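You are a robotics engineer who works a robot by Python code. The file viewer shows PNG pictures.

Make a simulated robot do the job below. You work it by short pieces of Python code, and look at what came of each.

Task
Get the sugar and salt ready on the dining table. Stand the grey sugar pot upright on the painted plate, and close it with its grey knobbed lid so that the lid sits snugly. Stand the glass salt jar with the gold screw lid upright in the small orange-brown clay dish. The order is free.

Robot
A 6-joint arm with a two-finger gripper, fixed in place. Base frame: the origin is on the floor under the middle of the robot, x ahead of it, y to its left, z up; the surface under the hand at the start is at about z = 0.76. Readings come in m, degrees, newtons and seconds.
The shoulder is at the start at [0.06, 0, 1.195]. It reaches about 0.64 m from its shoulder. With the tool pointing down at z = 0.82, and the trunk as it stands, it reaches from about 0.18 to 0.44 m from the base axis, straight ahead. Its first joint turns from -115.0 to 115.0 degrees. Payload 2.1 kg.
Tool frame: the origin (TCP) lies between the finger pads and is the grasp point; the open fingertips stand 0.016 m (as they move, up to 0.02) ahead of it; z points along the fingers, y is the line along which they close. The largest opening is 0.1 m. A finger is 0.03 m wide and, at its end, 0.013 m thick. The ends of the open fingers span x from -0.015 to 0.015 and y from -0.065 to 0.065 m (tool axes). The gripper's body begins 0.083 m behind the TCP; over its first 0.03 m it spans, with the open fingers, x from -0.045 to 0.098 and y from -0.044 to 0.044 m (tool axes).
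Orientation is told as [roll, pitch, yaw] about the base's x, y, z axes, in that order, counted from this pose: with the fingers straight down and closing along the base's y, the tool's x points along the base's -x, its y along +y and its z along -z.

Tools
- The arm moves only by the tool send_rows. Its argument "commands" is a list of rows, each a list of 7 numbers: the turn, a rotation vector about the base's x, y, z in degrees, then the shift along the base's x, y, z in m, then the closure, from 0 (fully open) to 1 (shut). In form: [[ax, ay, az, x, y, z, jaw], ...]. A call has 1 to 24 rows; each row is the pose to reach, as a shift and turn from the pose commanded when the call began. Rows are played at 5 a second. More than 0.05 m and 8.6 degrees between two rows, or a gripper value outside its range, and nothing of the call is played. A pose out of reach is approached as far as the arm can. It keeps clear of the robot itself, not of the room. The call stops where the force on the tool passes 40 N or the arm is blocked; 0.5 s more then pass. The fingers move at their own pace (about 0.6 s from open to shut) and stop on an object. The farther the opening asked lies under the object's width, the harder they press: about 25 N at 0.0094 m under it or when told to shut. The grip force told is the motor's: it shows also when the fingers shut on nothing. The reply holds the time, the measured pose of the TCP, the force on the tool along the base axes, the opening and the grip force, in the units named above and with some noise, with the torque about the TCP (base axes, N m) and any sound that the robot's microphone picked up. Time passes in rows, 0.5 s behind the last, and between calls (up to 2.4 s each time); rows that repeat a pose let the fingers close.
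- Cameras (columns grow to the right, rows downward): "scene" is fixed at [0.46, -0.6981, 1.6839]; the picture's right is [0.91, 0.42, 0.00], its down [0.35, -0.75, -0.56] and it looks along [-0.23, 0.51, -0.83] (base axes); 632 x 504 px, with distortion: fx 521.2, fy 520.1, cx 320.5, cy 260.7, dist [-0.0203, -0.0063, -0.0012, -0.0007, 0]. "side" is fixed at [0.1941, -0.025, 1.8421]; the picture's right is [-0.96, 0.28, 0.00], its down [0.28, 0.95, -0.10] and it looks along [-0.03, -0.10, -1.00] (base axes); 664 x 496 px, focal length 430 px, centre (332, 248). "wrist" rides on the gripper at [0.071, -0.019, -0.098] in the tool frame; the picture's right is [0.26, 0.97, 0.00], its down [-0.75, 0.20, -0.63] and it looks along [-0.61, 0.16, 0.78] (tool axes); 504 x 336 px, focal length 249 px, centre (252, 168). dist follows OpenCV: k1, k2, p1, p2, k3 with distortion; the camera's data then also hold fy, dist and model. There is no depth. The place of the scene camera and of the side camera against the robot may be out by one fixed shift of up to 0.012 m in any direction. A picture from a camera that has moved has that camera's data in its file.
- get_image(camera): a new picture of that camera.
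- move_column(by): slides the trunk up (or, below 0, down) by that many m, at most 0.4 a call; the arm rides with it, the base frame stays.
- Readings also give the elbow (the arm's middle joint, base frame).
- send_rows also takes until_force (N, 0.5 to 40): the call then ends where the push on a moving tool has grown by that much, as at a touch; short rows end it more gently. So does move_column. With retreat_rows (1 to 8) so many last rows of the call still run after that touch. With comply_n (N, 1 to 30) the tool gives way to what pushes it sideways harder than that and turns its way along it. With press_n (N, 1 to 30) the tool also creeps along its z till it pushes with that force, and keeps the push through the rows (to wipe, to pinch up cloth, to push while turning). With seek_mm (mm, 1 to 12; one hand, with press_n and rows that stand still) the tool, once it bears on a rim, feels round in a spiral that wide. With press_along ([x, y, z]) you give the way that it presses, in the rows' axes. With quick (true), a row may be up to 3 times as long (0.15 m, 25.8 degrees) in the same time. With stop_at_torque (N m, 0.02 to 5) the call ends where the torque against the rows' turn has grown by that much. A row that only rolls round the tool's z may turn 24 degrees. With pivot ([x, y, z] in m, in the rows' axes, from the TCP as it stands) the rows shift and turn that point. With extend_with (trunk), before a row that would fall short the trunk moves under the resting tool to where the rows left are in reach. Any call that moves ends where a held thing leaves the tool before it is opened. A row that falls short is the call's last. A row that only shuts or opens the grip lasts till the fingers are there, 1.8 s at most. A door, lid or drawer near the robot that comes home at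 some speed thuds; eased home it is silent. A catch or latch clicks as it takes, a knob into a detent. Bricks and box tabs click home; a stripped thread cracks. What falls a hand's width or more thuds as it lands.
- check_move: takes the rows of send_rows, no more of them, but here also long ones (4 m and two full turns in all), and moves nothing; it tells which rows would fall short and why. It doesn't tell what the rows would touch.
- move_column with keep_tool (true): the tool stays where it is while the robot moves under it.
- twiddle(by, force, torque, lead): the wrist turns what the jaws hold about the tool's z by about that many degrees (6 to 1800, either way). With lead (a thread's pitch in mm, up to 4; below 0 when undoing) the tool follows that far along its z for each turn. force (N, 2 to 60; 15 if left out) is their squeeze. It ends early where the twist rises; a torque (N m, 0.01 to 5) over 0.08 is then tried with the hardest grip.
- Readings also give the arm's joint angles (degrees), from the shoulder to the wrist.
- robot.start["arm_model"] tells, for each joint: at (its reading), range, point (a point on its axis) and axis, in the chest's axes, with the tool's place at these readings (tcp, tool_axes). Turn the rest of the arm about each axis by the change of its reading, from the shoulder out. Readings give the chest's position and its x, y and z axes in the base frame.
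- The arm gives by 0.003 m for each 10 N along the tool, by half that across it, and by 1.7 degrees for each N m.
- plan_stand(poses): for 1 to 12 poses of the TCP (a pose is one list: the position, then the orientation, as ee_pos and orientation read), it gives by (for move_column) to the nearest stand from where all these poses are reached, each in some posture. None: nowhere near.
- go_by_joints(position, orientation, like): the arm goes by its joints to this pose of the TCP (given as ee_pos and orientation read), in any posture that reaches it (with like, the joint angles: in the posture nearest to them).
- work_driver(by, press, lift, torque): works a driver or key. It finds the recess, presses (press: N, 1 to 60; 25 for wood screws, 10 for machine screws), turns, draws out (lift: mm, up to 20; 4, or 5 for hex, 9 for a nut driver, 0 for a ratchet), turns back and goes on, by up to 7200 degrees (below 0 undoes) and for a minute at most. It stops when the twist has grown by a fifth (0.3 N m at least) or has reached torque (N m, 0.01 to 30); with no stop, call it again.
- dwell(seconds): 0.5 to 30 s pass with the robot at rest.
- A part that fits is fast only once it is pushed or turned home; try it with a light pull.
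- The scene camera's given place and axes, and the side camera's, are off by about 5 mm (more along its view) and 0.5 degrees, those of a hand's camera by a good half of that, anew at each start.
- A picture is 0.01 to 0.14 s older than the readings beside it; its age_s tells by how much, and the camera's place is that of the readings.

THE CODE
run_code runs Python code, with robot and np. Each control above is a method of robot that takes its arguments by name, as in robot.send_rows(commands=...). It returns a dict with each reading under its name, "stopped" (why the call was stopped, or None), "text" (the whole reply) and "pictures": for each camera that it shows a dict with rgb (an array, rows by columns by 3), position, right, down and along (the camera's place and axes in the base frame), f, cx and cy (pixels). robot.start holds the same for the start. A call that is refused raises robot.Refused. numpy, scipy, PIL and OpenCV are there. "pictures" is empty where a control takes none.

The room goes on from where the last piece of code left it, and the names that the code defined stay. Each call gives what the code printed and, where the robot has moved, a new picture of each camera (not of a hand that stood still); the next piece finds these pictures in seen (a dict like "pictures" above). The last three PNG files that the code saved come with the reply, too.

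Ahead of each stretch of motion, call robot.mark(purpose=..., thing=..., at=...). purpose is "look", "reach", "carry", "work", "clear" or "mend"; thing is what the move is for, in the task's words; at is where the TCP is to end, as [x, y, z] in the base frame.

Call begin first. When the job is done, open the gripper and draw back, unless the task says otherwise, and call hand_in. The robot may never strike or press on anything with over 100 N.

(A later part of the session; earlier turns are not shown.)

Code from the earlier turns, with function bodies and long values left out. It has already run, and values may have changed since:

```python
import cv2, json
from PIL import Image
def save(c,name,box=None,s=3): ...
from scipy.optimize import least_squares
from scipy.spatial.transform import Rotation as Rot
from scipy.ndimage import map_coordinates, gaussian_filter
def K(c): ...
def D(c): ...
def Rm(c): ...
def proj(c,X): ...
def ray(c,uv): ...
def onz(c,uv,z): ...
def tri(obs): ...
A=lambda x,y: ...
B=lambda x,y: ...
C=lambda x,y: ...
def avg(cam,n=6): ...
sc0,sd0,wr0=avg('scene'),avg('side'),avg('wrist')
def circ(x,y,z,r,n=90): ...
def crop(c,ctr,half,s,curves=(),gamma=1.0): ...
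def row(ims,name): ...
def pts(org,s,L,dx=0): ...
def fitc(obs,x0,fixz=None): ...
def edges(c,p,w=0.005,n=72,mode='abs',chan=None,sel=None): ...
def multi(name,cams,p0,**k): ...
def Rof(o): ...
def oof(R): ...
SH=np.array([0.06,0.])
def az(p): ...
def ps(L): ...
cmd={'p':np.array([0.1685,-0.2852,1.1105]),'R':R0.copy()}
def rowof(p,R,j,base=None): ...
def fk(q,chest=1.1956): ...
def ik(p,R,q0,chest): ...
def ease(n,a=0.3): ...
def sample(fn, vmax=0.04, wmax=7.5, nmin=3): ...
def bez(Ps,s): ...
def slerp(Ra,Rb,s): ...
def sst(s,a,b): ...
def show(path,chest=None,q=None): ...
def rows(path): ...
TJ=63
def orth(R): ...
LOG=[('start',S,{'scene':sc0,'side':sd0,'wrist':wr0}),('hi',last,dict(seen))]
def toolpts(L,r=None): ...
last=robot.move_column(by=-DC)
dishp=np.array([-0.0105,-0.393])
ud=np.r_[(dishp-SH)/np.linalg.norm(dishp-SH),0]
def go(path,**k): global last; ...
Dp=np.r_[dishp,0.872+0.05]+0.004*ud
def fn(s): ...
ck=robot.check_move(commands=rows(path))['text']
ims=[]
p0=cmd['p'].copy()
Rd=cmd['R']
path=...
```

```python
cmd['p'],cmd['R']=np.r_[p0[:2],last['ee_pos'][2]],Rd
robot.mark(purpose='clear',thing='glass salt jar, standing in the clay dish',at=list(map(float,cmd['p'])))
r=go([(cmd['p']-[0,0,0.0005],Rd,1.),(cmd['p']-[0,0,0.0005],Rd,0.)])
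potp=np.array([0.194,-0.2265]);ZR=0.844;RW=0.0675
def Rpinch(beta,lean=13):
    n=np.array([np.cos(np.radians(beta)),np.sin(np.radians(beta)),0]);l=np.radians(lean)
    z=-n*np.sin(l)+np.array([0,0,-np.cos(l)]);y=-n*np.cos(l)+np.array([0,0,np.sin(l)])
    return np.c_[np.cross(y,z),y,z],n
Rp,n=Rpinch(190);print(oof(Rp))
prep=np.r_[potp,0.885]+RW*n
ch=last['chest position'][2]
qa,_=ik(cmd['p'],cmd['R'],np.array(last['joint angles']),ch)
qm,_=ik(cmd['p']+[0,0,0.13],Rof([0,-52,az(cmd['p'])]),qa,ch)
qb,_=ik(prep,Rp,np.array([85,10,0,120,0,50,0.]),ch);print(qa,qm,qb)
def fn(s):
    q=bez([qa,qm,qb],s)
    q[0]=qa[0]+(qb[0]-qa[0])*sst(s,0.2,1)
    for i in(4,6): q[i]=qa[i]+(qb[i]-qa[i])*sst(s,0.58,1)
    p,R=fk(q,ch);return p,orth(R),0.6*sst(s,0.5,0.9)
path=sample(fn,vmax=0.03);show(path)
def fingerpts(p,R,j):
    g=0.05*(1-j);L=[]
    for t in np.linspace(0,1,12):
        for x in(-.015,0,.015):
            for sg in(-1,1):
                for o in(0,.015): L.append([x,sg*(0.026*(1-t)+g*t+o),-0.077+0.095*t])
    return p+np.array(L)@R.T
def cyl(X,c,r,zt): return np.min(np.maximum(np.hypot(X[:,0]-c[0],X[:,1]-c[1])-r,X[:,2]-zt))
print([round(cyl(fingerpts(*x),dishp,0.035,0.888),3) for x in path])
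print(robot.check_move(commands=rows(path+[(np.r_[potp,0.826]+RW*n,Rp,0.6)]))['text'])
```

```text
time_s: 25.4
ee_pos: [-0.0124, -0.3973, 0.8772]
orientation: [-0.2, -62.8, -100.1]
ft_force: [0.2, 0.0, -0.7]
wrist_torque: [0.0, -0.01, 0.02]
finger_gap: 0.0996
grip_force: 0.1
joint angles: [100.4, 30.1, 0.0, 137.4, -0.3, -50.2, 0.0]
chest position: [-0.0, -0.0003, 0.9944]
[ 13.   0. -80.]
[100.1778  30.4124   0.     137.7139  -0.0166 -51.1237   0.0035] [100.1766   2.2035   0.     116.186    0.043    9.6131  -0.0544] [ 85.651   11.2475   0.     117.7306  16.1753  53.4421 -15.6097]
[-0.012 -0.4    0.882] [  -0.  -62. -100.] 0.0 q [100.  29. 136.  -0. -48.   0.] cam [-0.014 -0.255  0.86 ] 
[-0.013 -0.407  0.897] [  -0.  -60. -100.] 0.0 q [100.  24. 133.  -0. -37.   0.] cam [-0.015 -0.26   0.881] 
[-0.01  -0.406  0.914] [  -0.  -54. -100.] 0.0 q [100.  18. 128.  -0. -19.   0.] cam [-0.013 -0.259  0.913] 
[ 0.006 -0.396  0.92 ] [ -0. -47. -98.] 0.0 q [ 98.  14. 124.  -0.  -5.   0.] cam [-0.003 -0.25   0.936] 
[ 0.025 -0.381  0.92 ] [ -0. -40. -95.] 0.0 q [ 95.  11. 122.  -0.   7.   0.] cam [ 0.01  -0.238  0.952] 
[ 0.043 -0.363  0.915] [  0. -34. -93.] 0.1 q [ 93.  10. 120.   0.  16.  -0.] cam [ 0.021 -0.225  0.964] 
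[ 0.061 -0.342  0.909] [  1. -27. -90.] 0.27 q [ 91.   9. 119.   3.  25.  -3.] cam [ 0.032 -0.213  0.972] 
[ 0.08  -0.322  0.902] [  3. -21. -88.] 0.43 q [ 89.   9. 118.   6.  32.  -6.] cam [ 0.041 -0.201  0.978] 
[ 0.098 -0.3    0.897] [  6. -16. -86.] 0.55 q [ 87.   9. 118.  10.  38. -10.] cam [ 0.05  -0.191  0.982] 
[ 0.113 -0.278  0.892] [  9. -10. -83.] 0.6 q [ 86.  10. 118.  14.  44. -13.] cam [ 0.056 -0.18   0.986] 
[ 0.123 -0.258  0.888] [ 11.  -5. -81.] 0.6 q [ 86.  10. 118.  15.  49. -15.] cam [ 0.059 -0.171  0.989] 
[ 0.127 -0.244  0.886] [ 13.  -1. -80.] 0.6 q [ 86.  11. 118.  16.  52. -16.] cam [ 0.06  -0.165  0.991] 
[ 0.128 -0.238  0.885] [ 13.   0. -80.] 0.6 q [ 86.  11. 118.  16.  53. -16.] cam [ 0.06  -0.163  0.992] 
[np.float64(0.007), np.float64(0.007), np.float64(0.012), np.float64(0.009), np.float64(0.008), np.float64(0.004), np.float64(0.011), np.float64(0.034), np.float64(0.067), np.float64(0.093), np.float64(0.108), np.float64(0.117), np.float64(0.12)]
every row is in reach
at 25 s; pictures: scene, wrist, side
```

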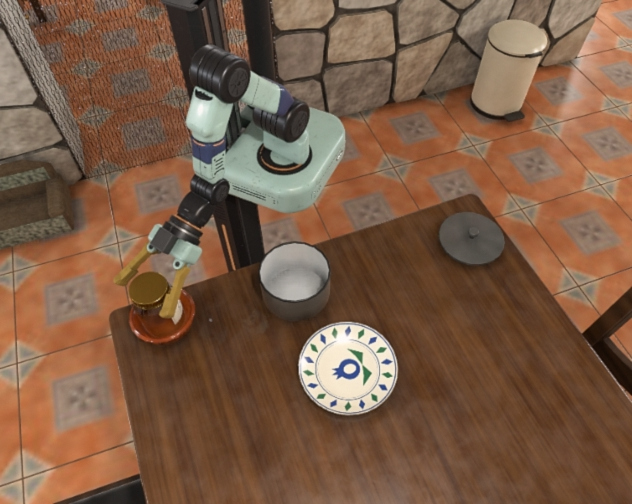

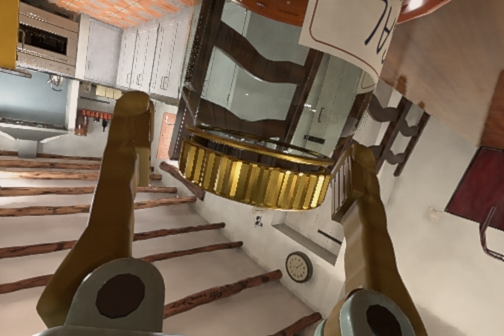

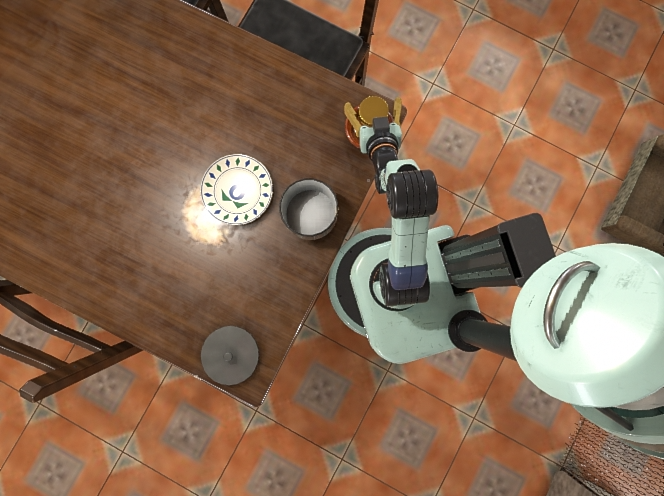

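```python
qm,_=ik(cmd['p']+[0,0,0.185]-0.025*ud,Rof([0,-50,az(cmd['p'])]),qa+[0,-30,0,-20,0,50,0],ch);qm[4]=qm[6]=0;print(qm)
def fn(s):
    q=bez([qa,qm,qb],s)
    q[0]=qa[0]+(qb[0]-qa[0])*sst(s,0.3,1)
    for i in(4,6): q[i]=qa[i]+(qb[i]-qa[i])*sst(s,0.55,1)
    p,R=fk(q,ch);return p,orth(R),0.6*sst(s,0.55,0.9)
path=sample(fn,vmax=0.03);show(path)
cl=[round(float(cyl(fingerpts(*x),dishp,0.035,0.888)),3) for x in path];print(cl)
print(robot.check_move(commands=rows(path))['text'])
```

```text
[100.1776  -6.1683   0.     107.9395   0.      28.2315   0.    ]
[-0.012 -0.4    0.881] [  -0.  -62. -100.] 0.0 q [100.  29. 137.  -0. -48.   0.] cam [-0.014 -0.255  0.859] 
[-0.013 -0.407  0.895] [  -0.  -61. -100.] 0.0 q [100.  25. 133.  -0. -40.   0.] cam [-0.015 -0.261  0.877] 
[-0.014 -0.412  0.917] [  -0.  -57. -100.] 0.0 q [100.  19. 128.  -0. -25.   0.] cam [-0.016 -0.265  0.908] 
[-0.012 -0.403  0.94 ] [  -0.  -51. -100.] 0.0 q [100.  12. 123.  -0.  -6.   0.] cam [-0.014 -0.257  0.947] 
[ 0.002 -0.388  0.947] [ -0. -44. -99.] 0.0 q [ 99.   9. 119.  -0.   9.   0.] cam [-0.005 -0.243  0.972] 
[ 0.021 -0.37   0.946] [ -0. -37. -96.] 0.0 q [ 96.   7. 117.  -0.  19.   0.] cam [ 0.008 -0.229  0.987] 
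[ 0.041 -0.351  0.94 ] [  1. -31. -93.] 0.08 q [ 93.   6. 116.   1.  28.  -1.] cam [ 0.02  -0.217  0.995] 
[ 0.062 -0.333  0.932] [  2. -25. -91.] 0.25 q [ 91.   6. 115.   4.  34.  -4.] cam [ 0.031 -0.206  0.999] 
[ 0.082 -0.315  0.923] [  4. -20. -88.] 0.41 q [ 89.   6. 115.   8.  39.  -7.] cam [ 0.041 -0.197  1.   ] 
[ 0.101 -0.296  0.914] [  7. -15. -85.] 0.54 q [ 88.   7. 116.  11.  43. -11.] cam [ 0.05  -0.188  1.   ] 
[ 0.116 -0.275  0.904] [ 10. -10. -83.] 0.6 q [ 87.   8. 116.  14.  48. -13.] cam [ 0.056 -0.179  0.997] 
[ 0.124 -0.257  0.894] [ 12.  -5. -81.] 0.6 q [ 86.  10. 117.  16.  51. -15.] cam [ 0.059 -0.171  0.995] 
[ 0.127 -0.243  0.888] [ 13.  -1. -80.] 0.6 q [ 86.  11. 117.  16.  53. -16.] cam [ 0.06  -0.165  0.993] 
[ 0.128 -0.238  0.885] [ 13.   0. -80.] 0.6 q [ 86.  11. 118.  16.  53. -16.] cam [ 0.06  -0.163  0.992] 
[0.007, 0.007, 0.016, 0.029, 0.036, 0.035, 0.028, 0.026, 0.039, 0.072, 0.096, 0.109, 0.117, 0.12]
every row is in reach
at 25 s; pictures: scene, wrist, side
```

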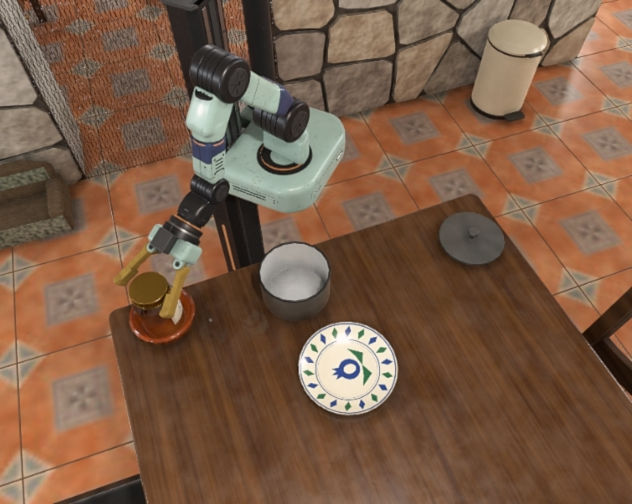

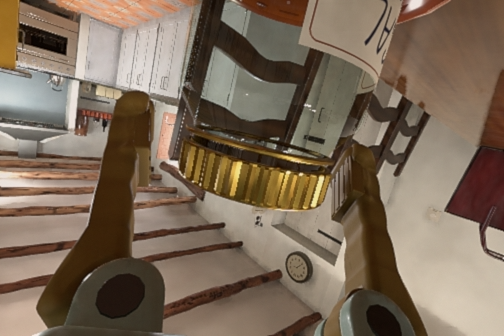

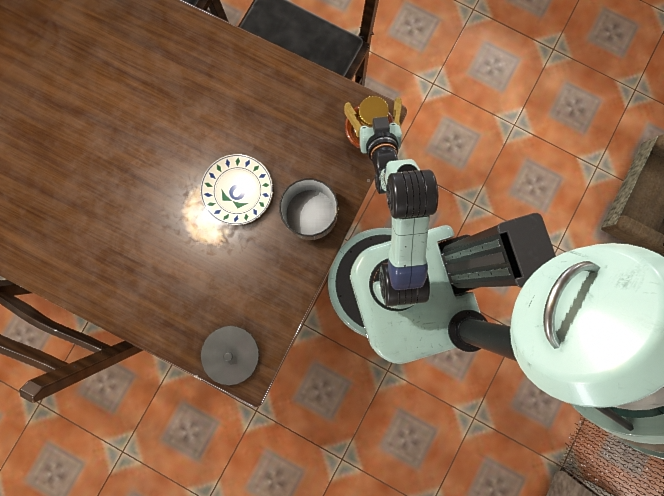

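```python
r0=np.linalg.norm(cmd['p'][:2]-SH)
def clampr(p):
    d=p[:2]-SH;rr=np.linalg.norm(d);return np.r_[SH+d*min(1,r0/rr),p[2]]
path=[(clampr(p),R,j) for p,R,j in path]
ck=robot.check_move(commands=rows(path))['text'];print(ck)
if ck.startswith('every'):
    robot.mark(purpose='reach',thing='grey sugar pot',at=list(map(float,np.r_[potp,0.826]+RW*n)))
    r=go(path)
```

```text
every row is in reach
time_s: 28.5
ee_pos: [0.1263, -0.239, 0.8847]
orientation: [12.6, 0.0, -79.9]
ft_force: [0.1, -0.5, 0.3]
wrist_torque: [0.0, -0.01, -0.01]
finger_gap: 0.0394
grip_force: 0.2
joint angles: [85.6, 11.3, 0.0, 117.6, 15.7, 53.4, -15.5]
chest position: [-0.0, -0.0003, 0.9944]
at 29 s; pictures: scene, wrist, side
```

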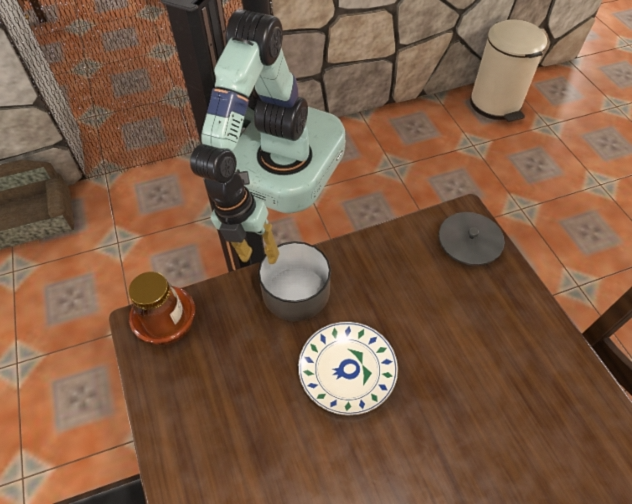

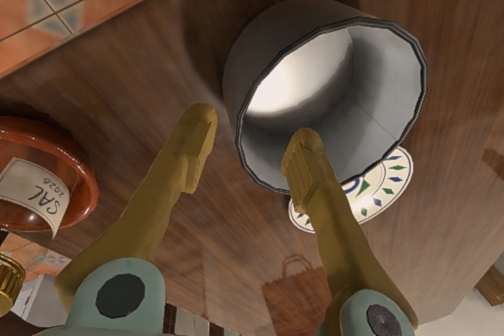

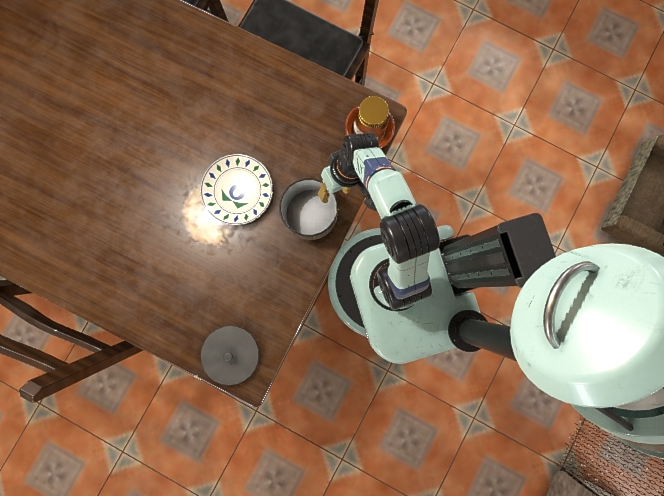

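```python
LOG.append(('prepot',last,dict(seen)))
w=seen['wrist'];wp=w
def full(c,curves=(),s=3,gamma=0.7):
    a=np.clip(np.asarray(c['rgb'],float)/255,0,1)**gamma*255
    im=cv2.resize(a.astype(np.uint8),None,fx=s,fy=s,interpolation=cv2.INTER_CUBIC)
    cols=[(255,0,0),(0,255,0),(0,255,255),(255,0,255),(255,255,0)]
    for i,cu in enumerate(curves):
        for p in proj(c,cu)*s:
            if abs(p).max()<1e4: cv2.circle(im,(int(round(p[0])),int(round(p[1]))),1,cols[i%5],-1)
    return im
row([crop(w,[*potp,0.83],130,5,[circ(*potp,0.844,0.0652),circ(*potp,0.844,0.069),circ(*potp,0.759,0.069),circ(0.355,-0.335,0.775,0.0905)],gamma=0.65)],'a.png')
```

```text
crop origin 192 -13 scale 5
at 29 s; pictures: a.png
```

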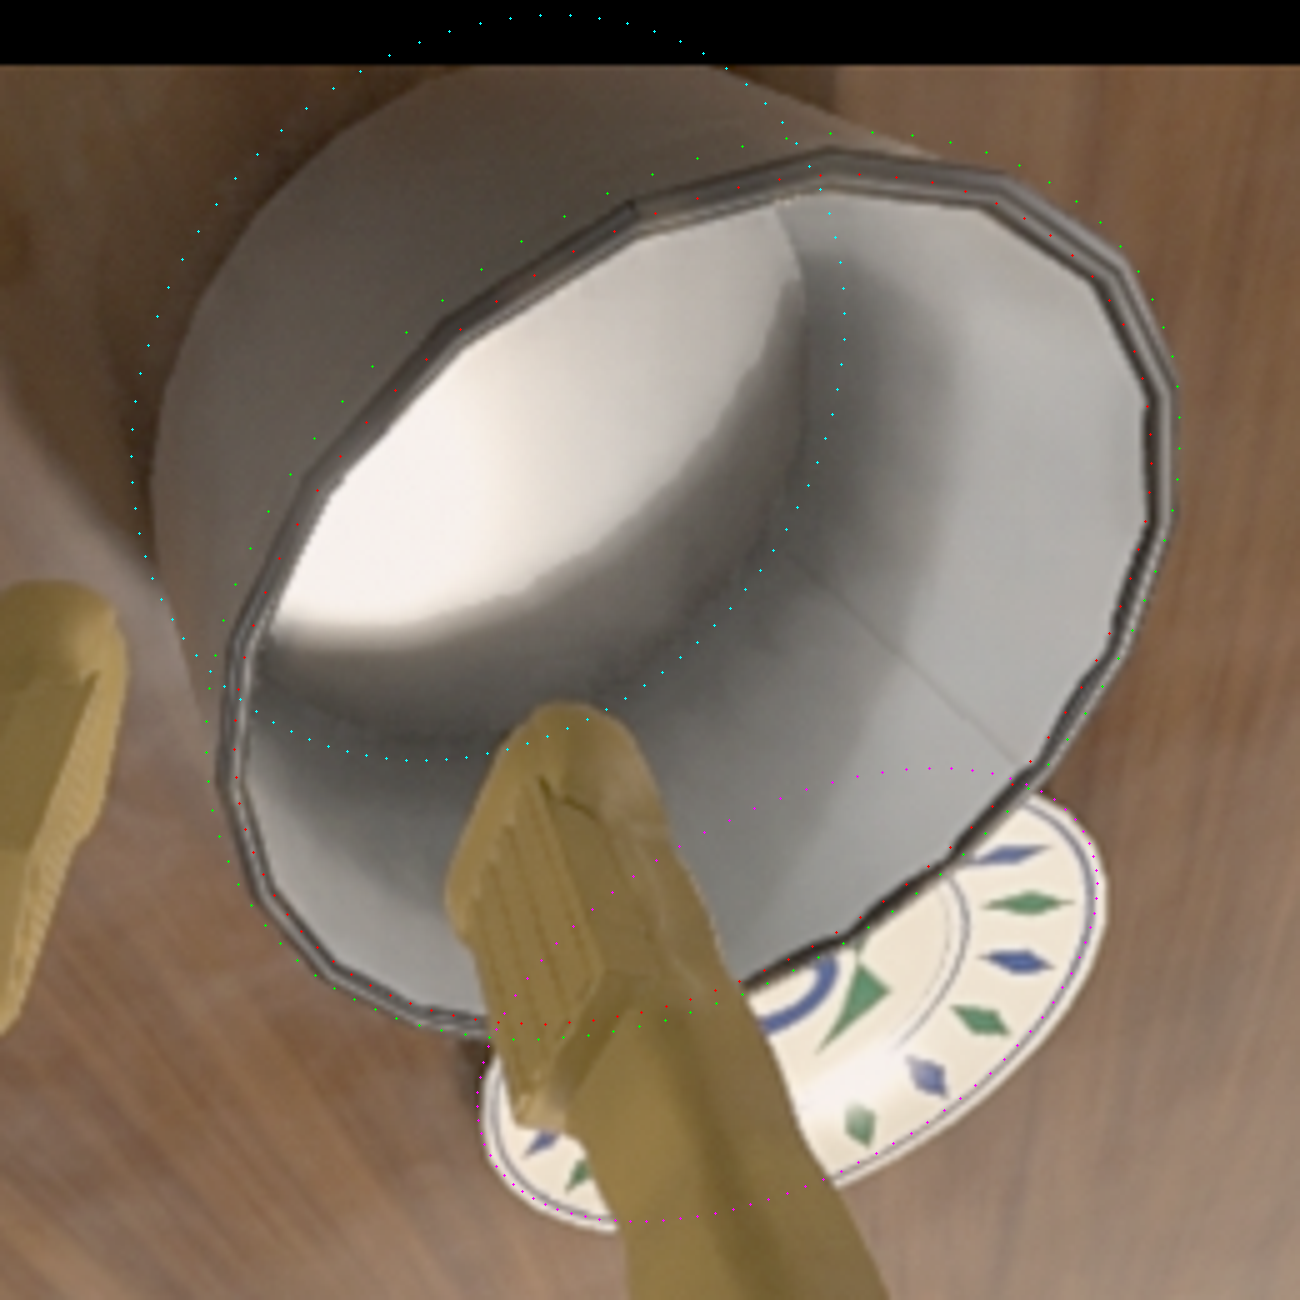

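```python
vp=pts((192,-13),5,[(635,218),(828,165),(1000,190),(1113,272),(1160,390),(1160,523),(1120,655),(1045,768),(950,862),(850,938),(425,1018),(330,972),(263,895),(232,785),(240,645),(315,487),(452,335)])
for z in(0.840,0.843,0.846,0.849):
    print(fitc([(wp,vp)],[*potp,z,0.067],z))
    for nm,c in(('sc',sc0),('sd',sd0),('wr',wr0)):
        e=edges(c,[0.1906,-0.2289,0.8463,0.0652],mode='fall',w=0.006,sel=(lambda a:(a<150 or a>330)) if nm=='wr' else None);print('    ',nm,fitc([(c,e)],[*potp,z,0.065],z))
# plate diamonds
def blobs(c,ctr,z=0.773):
    g=np.linspace(-0.1,0.1,401);X,Y=np.meshgrid(g,g)
    uv=proj(c,np.c_[X.ravel()+ctr[0],Y.ravel()+ctr[1],np.full(X.size,z)])
    im=np.stack([map_coordinates(np.asarray(c['rgb'],float)[:,:,k],[uv[:,1]-.5,uv[:,0]-.5],order=1).reshape(401,401) for k in range(3)],-1)
    return im.astype(np.uint8)
row([blobs(c,(0.354,-0.336)) for c in(sc0,sd0,wr0,wp)],'a.png')
```

```text
(array([ 0.1992, -0.2286,  0.84  ,  0.0692]), np.float64(0.33534882837042507))
     sc (array([ 0.1862, -0.227 ,  0.84  ,  0.0656]), np.float64(0.5173309317443591))
     sd (array([ 0.1909, -0.2293,  0.84  ,  0.0657]), np.float64(1.4392047020518128))
     wr (array([ 0.1972, -0.2265,  0.84  ,  0.0652]), np.float64(0.33987339589312016))
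(array([ 0.1965, -0.2275,  0.843 ,  0.0676]), np.float64(0.32799757598666773))
     sc (array([ 0.1872, -0.2287,  0.843 ,  0.0654]), np.float64(0.5154872721951893))
     sd (array([ 0.1909, -0.2287,  0.843 ,  0.0655]), np.float64(1.4348517980331401))
     wr (array([ 0.1963, -0.2271,  0.843 ,  0.0647]), np.float64(0.337098483745962))
(array([ 0.1938, -0.2263,  0.846 ,  0.0661]), np.float64(0.3206460623882917))
     sc (array([ 0.1882, -0.2304,  0.846 ,  0.0651]), np.float64(0.5136428903000654))
     sd (array([ 0.1909, -0.2281,  0.846 ,  0.0653]), np.float64(1.4305004286272993))
     wr (array([ 0.1955, -0.2278,  0.846 ,  0.0642]), np.float64(0.3343239395077073))
(array([ 0.1911, -0.2251,  0.849 ,  0.0646]), np.float64(0.3132962894275734))
     sc (array([ 0.1891, -0.232 ,  0.849 ,  0.0649]), np.float64(0.5117985518259932))
     sd (array([ 0.1909, -0.2275,  0.849 ,  0.0651]), np.float64(1.42615683760697))
     wr (array([ 0.1947, -0.2284,  0.849 ,  0.0636]), np.float64(0.33154927133706025))
at 29 s; pictures: a.png
```

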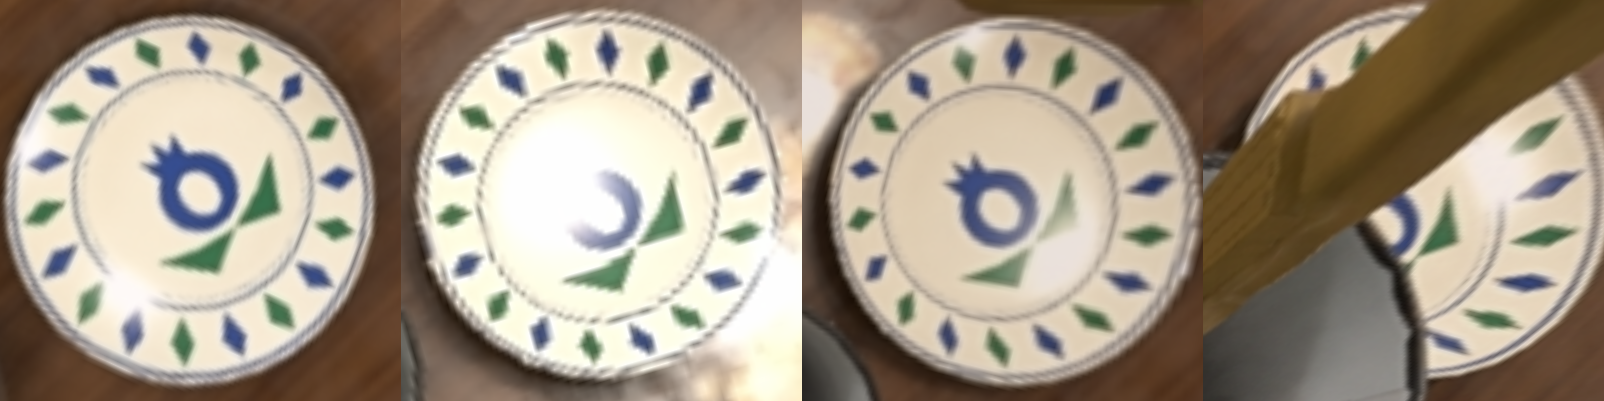

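```python
potp=np.array([0.1947,-0.2268]);GP=np.r_[potp,0.826]+0.0685*n;p0=cmd['p'].copy()
path=sample(lambda s:(bez([p0,GP],s),Rp,0.6),vmax=0.016)
r=go(path)
if r['stopped'] is None and np.linalg.norm(r['ft_force'])<3:
    r=go([(GP,Rp,j) for j in(0.75,0.88,1.0)])
```

```text
time_s: 29.9
ee_pos: [0.1279, -0.2399, 0.827]
orientation: [12.7, 0.1, -79.9]
ft_force: [0.0, 0.0, -0.5]
wrist_torque: [-0.02, -0.01, -0.03]
finger_gap: 0.0394
grip_force: 0.0
joint angles: [85.4, 21.1, 0.0, 123.1, 20.4, 38.8, -21.9]
chest position: [-0.0, -0.0003, 0.9944]
time_s: 31.4
ee_pos: [0.1279, -0.24, 0.8268]
orientation: [12.6, 0.1, -79.9]
ft_force: [-0.3, -0.8, -0.1]
mean force: [0.22, -0.06, 0.08]
wrist_torque: [-0.02, 0.04, -0.02]
finger_gap: 0.0053
grip_force: 24.0
joint angles: [85.3, 21.1, 0.0, 123.2, 20.3, 38.7, -21.7]
chest position: [0.0002, -0.0004, 0.9944]
at 31 s; pictures: scene, wrist, side
```

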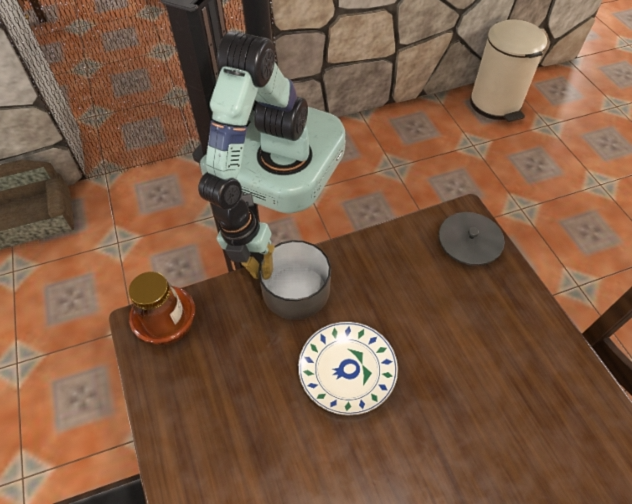

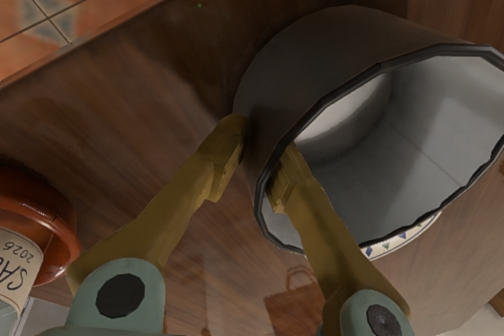

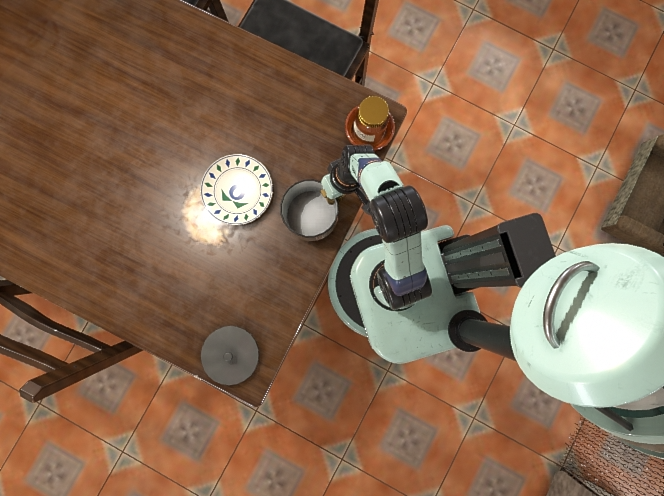

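```python
LOG.append(('grippot',last,dict(seen)));wg=seen['wrist']
platep=np.array([0.355,-0.335])
robot.mark(purpose='carry',thing='grey sugar pot onto the painted plate',at=[float(platep[0]-0.0685),float(platep[1]),0.835])
r=go([(GP+[0,0,d],Rp,1.) for d in(0.002,0.006,0.012,0.02,0.028,0.034)])
```

```text
time_s: 33.1
ee_pos: [0.1269, -0.24, 0.8608]
orientation: [12.6, 0.2, -79.7]
ft_force: [0.0, 0.4, -4.0]
wrist_torque: [-0.09, 0.31, -0.02]
finger_gap: 0.0053
grip_force: 23.7
joint angles: [85.5, 15.1, 0.0, 120.1, 17.1, 47.6, -17.6]
chest position: [0.0003, -0.0007, 0.9944]
at 33 s; pictures: scene, wrist, side
```

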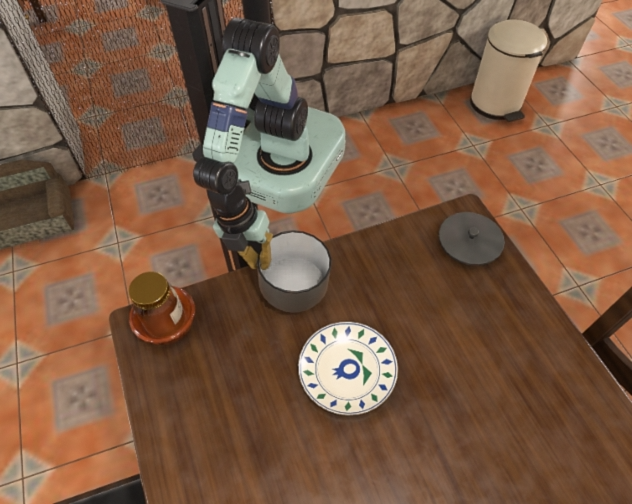

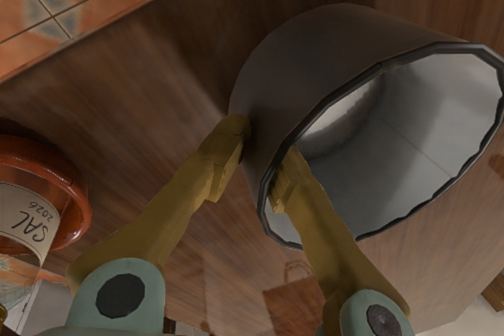

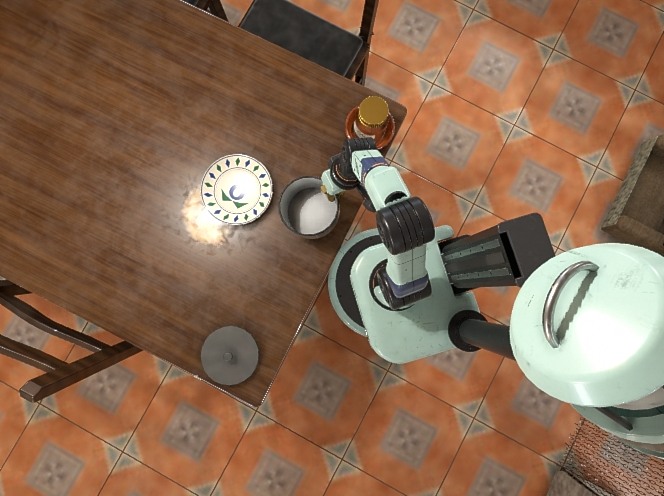

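```python
LOG.append(('liftpot',last,dict(seen)));wl=seen['wrist']
def cr(c,box,s,g=0.55):
    a=(np.clip(np.asarray(c['rgb'],float)/255,0,1)**g*255).astype(np.uint8)
    return np.array(Image.fromarray(a).crop(box).resize(((box[2]-box[0])*s,(box[3]-box[1])*s),Image.BICUBIC))
row([cr(wl,(214,0,504,270),5)],'a.png')
row([cr(wg,(214,0,504,270),5)],'b.png')
X=onz(wp,vp,0.845);print(np.degrees(np.arctan2(X[:,1]+0.2267,X[:,0]-0.1947)).round(1))
```

```text
[ 134.5  116.4   97.7   79.7   62.3   44.    25.4    8.    -9.6  -27.   -97.3 -116.2 -134.1 -152.  -170.2  171.6  153.1]
at 33 s; pictures: a.png, b.png
```

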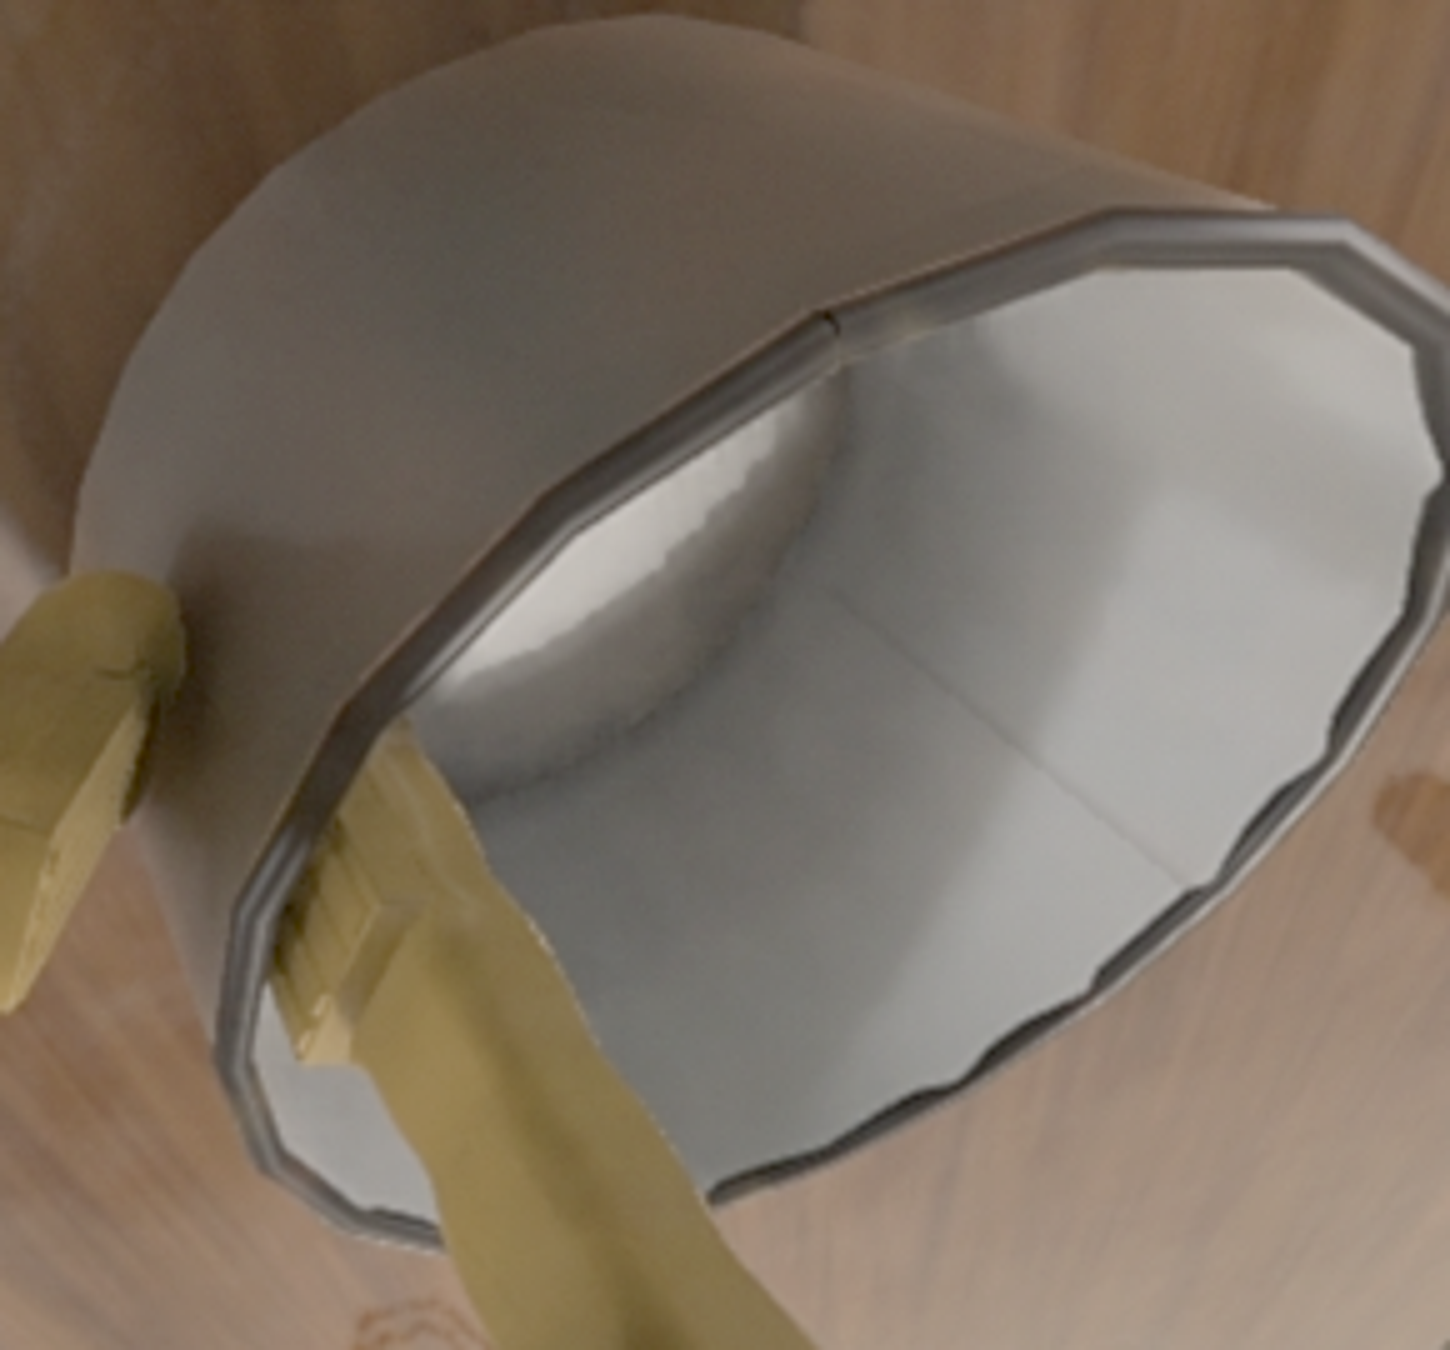

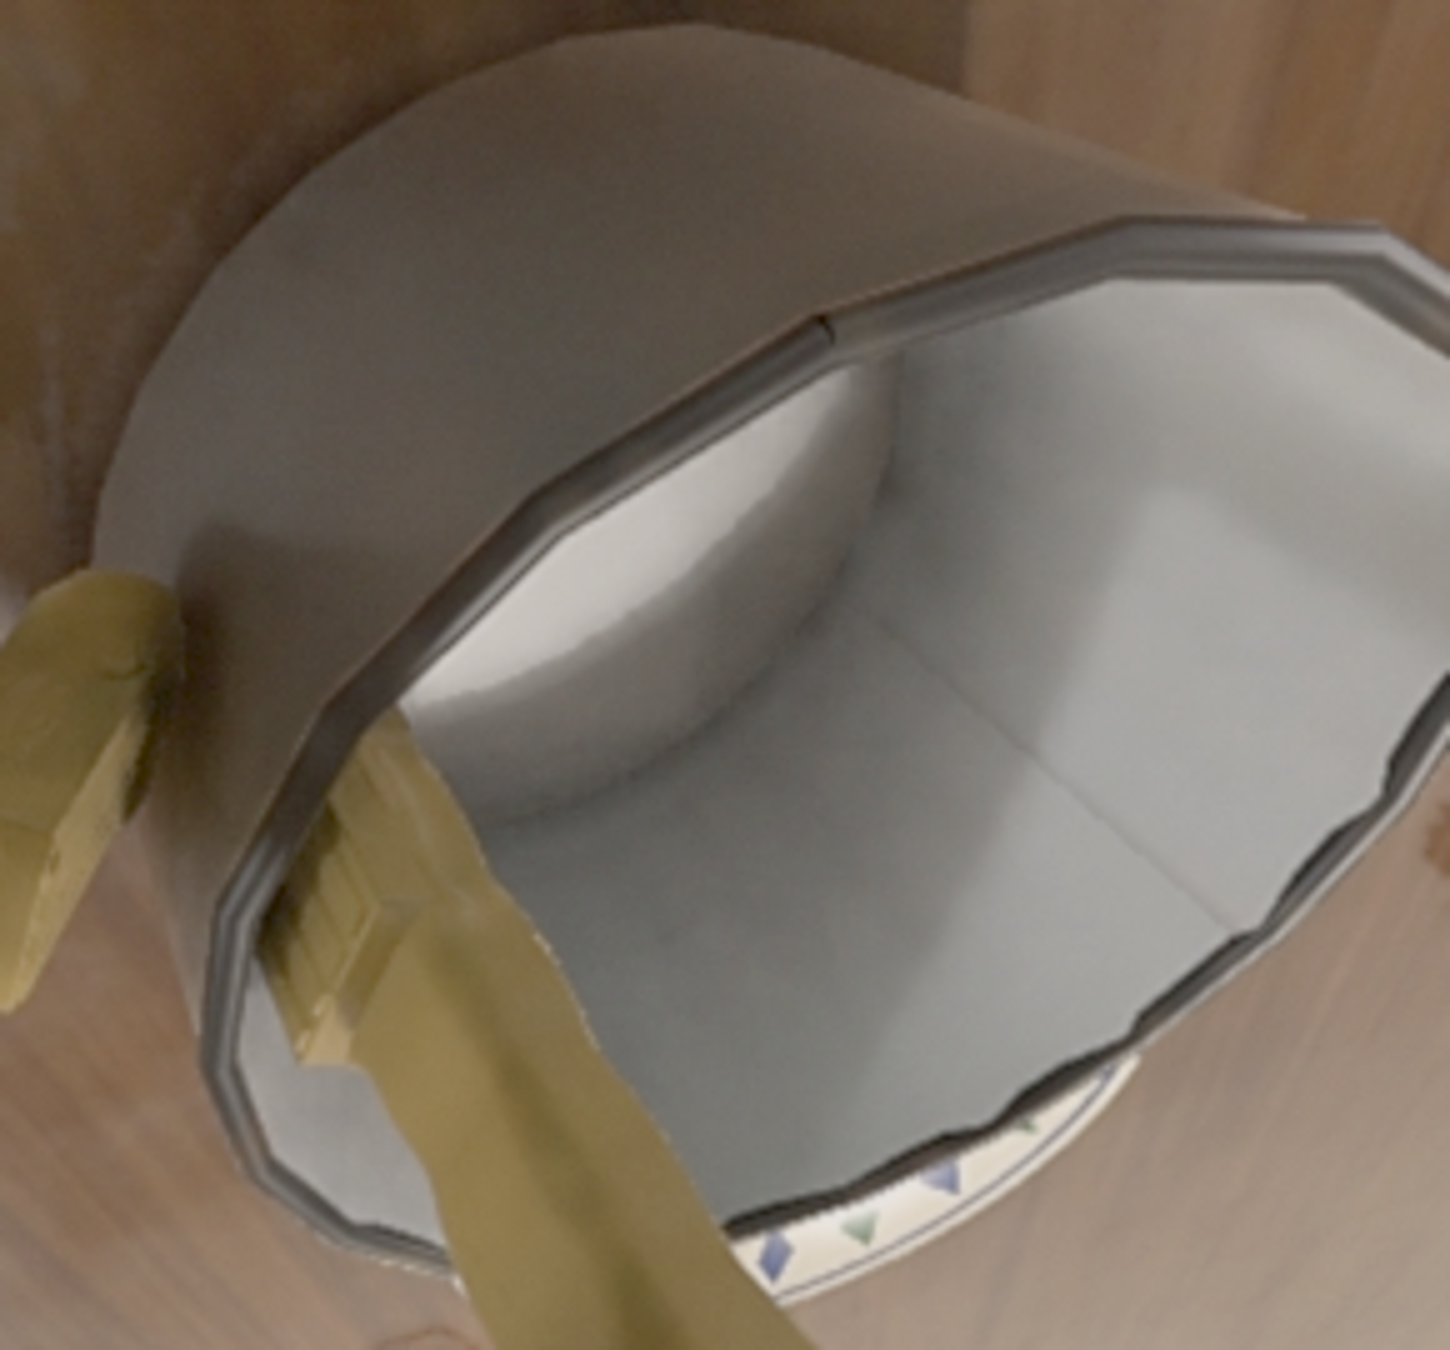

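```python
RV=0.0666
def pnp(c,ang,uv,x0):
    M=np.c_[RV*np.cos(np.radians(ang)),RV*np.sin(np.radians(ang)),np.zeros(len(ang))]
    f=lambda x:(proj(c,Rot.from_rotvec(x[3:]).apply(M)+x[:3])-uv).ravel()
    r=least_squares(f,np.r_[x0,0,0,0],loss='soft_l1');ax=Rot.from_rotvec(r.x[3:]).apply([0,0,1])
    print('rim ctr',r.x[:3],'axis',ax,'tilt',np.degrees(np.arccos(ax[2])).round(1),'yaw',np.degrees(r.x[5]).round(1),'rms',np.sqrt(np.mean(r.fun**2)).round(2));return r.x[:3],ax
pnp(wp,[134,116,98,80,62,44,26,8,-10,-28,-100,-118,-136,-154,-172,170,152],vp,[*potp,.845])
cl_,al_=pnp(wl,[134,116,98,80,26,8,-10,-28,-46,152,170,188,206,224,242],pts((214,0),5,[(835,335),(1105,235),(1320,240),(1440,330),(1335,755),(1215,888),(1090,997),(962,1087),(830,1160),(560,510),(365,720),(252,915),(235,1062),(272,1165),(362,1222)]),[*potp,.88])
pnp(wg,[134,116,98,26,8,-10,-28,-46,152,170,188,206,224,242],pts((214,0),5,[(830,342),(1122,247),(1358,255),(1390,798),(1265,935),(1135,1040),(997,1127),(853,1197),(548,515),(350,722),(238,920),(220,1072),(258,1180),(348,1238)]),[*potp,.845])
def circ3(c,a,r,d=0,n=90):
    u=np.cross(a,[0,1,0]);u/=np.linalg.norm(u);v=np.cross(a,u);t=np.linspace(0,2*np.pi,n)
    return c+a*d+r*(np.outer(np.cos(t),u)+np.outer(np.sin(t),v))
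Image.fromarray(full(wl,[circ3(cl_,al_,RV),circ3(cl_,al_,0.0675,-0.07),circ3(cl_,al_,0.064,-0.085),circ3(cl_,al_,0.058,-0.087)],gamma=0.55)).save('a.png')
off={'scene':np.array([0.0068,0.0031,0]),'side':np.array([0.0038,0.0016,0])}
row([crop(seen[k],cl_,50,8,[circ3(cl_-off[k],al_,RV),circ3(cl_-off[k],al_,0.064,-0.085)],gamma=.6) for k in off],'b.png')
```

```text
rim ctr [ 0.1943 -0.2268  0.8461] axis [ 0.0087 -0.0025  1.    ] tilt 0.5 yaw 0.7 rms 0.75
rim ctr [ 0.1937 -0.224   0.8755] axis [0.0679 0.0164 0.9976] tilt 4.0 yaw 3.5 rms 0.87
rim ctr [ 0.1925 -0.2239  0.8445] axis [0.011  0.0128 0.9999] tilt 1.0 yaw 3.7 rms 0.77
crop origin 247 210 scale 8
crop origin 257 156 scale 8
at 33 s; pictures: a.png, b.png
```

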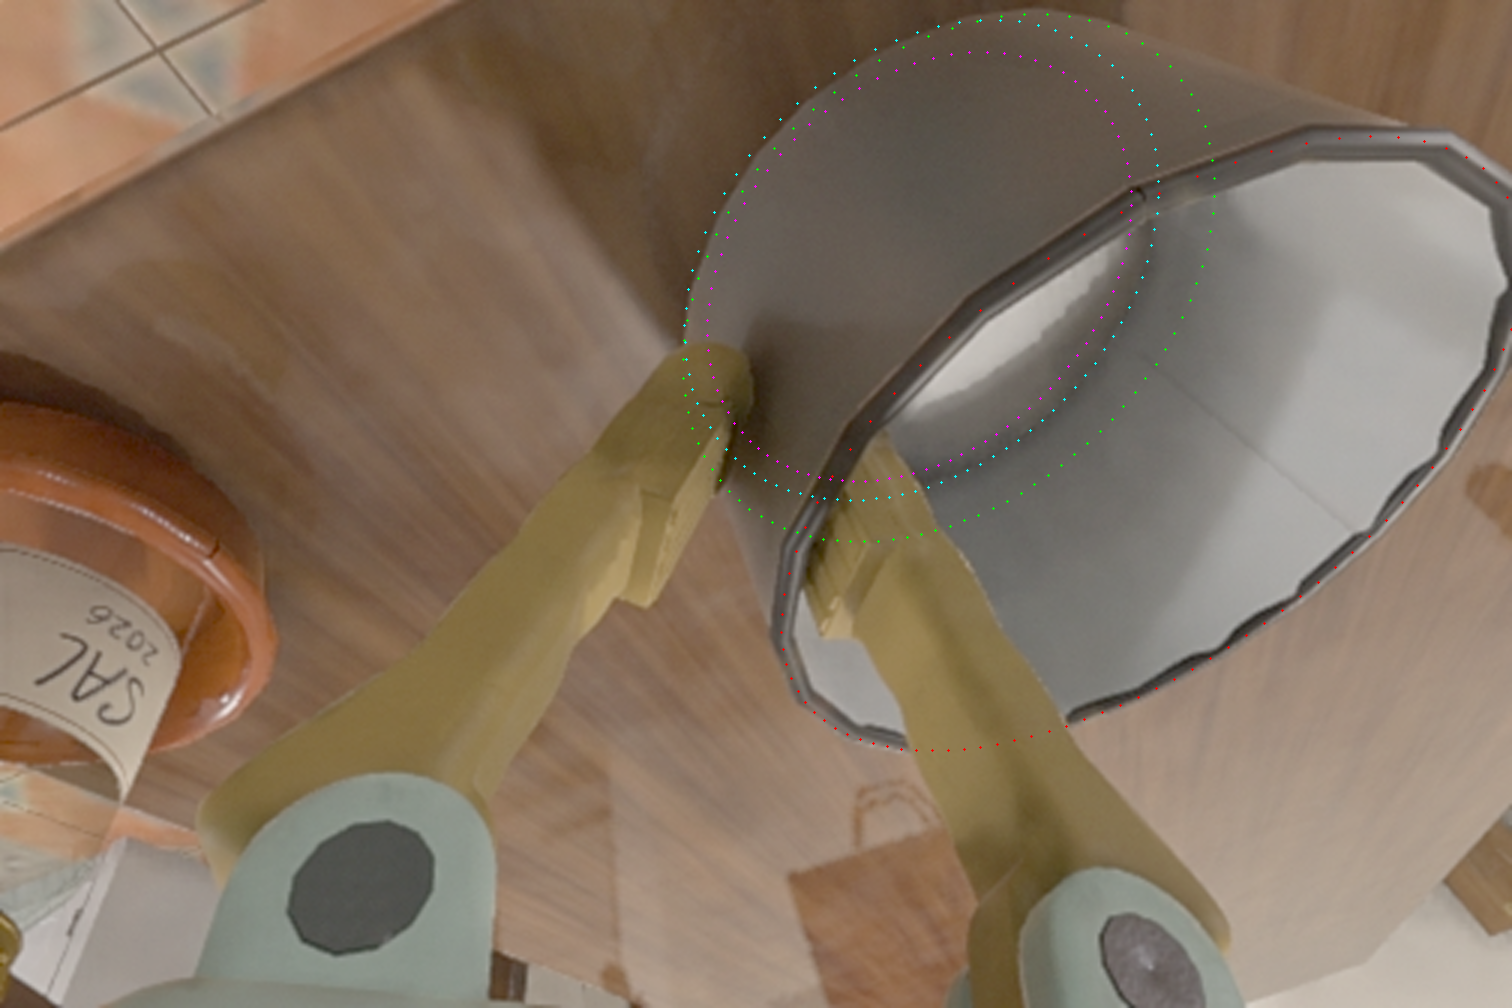

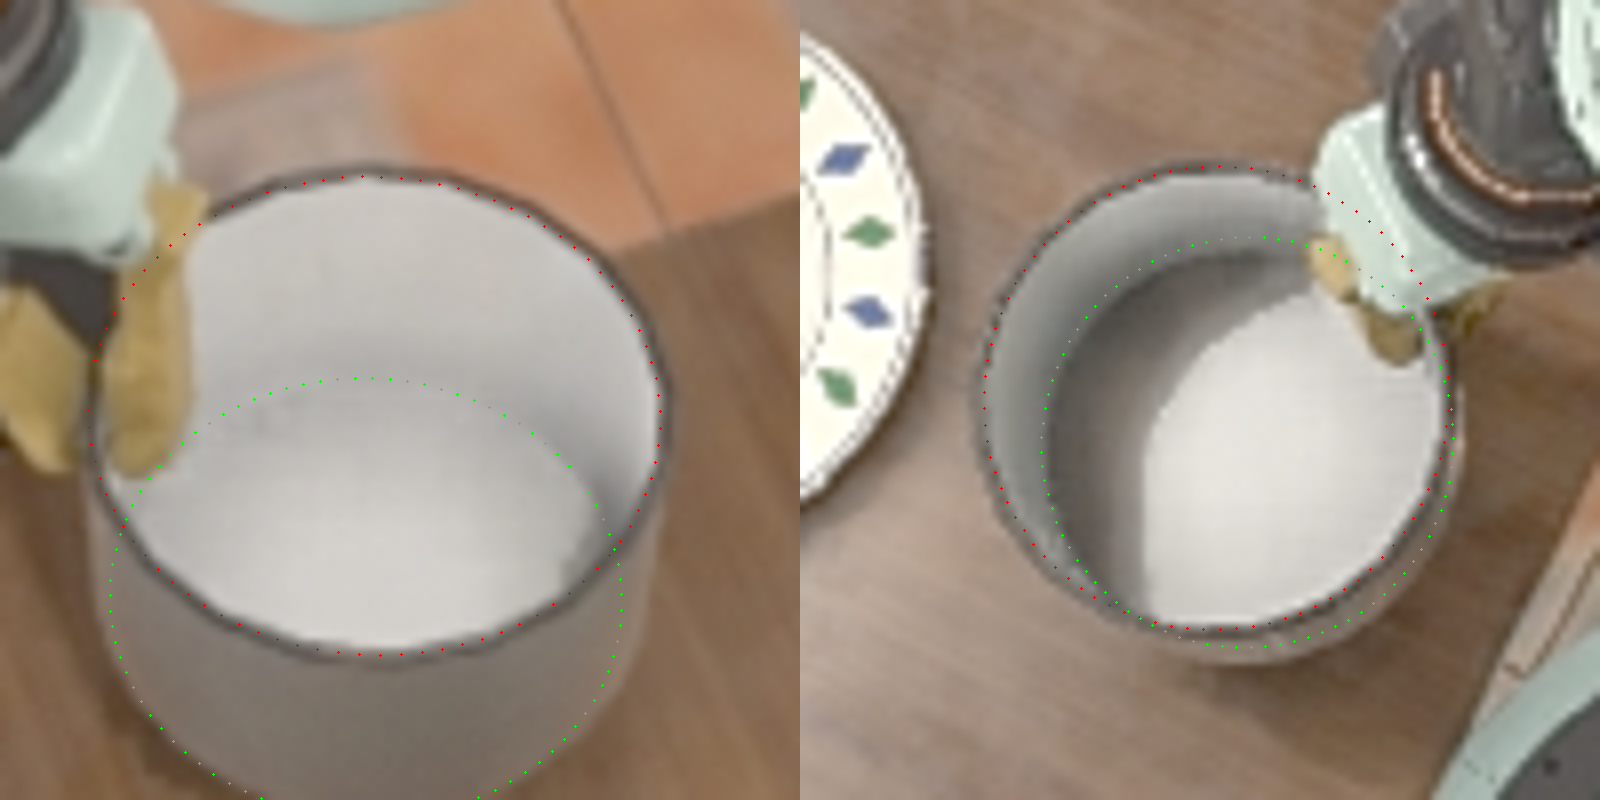

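```python
cw=np.array(wl['position']);c2=cw+(cl_-cw)*0.0675/0.0666;print(c2)
rel=c2-np.array(last['ee_pos'])
ax=al_-[0.006,0.002,0];ax/=np.linalg.norm(ax)
Rl=Rot.from_rotvec(np.cross(ax,[0,0,1])).as_matrix()
rel2=Rl@rel;print(rel2)
HP=np.r_[platep-rel2[:2],0.862];Rp2=Rl@Rp;p0=cmd['p'].copy()
path=sample(lambda s:(bez([p0,(p0+HP)/2+[0,0,0.015],HP],s),slerp(Rp,Rp2,sst(s,-0.05,0.4)),1.),vmax=0.02)
show(path[::2]);ck=robot.check_move(commands=rows(path+[(HP-[0,0,.04],Rp2,1.)]))['text'];print(ck)
if ck.startswith('every'): r=go(path)
```

```text
[ 0.1953 -0.2247  0.8745]
[0.0674 0.0151 0.0181]
[ 0.131 -0.241  0.861] [ 13.   0. -80.] 1.0 q [ 85.  16. 120.  18.  47. -18.] cam [ 0.063 -0.166  0.967] 
[ 0.153 -0.256  0.864] [ 15.   0. -80.] 1.0 q [ 82.  19. 113.  19.  50. -15.] cam [ 0.082 -0.182  0.97 ] 
[ 0.184 -0.278  0.868] [ 17.   0. -80.] 1.0 q [ 78.  25. 103.  21.  53. -11.] cam [ 0.11  -0.204  0.971] 
[ 0.215 -0.3    0.869] [ 17.   0. -80.] 1.0 q [73. 32. 92. 20. 57. -4.] cam [ 0.141 -0.226  0.972] 
[ 0.247 -0.322  0.867] [ 17.   0. -80.] 1.0 q [69. 40. 77. 19. 61.  2.] cam [ 0.173 -0.248  0.971] 
[ 0.275 -0.342  0.864] [ 17.   0. -80.] 1.0 q [67. 49. 60. 18. 68.  7.] cam [ 0.201 -0.268  0.967] 
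[ 0.288 -0.35   0.862] [ 17.   0. -80.] 1.0 q [65. 55. 50. 17. 72. 10.] cam [ 0.214 -0.276  0.965] 
every row is in reach
time_s: 36.1
ee_pos: [0.2868, -0.3515, 0.8621]
orientation: [16.3, 0.3, -80.0]
ft_force: [0.4, 0.0, -5.1]
wrist_torque: [-0.06, 0.3, 0.03]
finger_gap: 0.0051
grip_force: 23.4
joint angles: [65.3, 54.7, 0.0, 50.1, 16.7, 71.9, 10.0]
chest position: [0.0006, -0.0008, 0.9944]
at 36 s; pictures: scene, wrist, side
```

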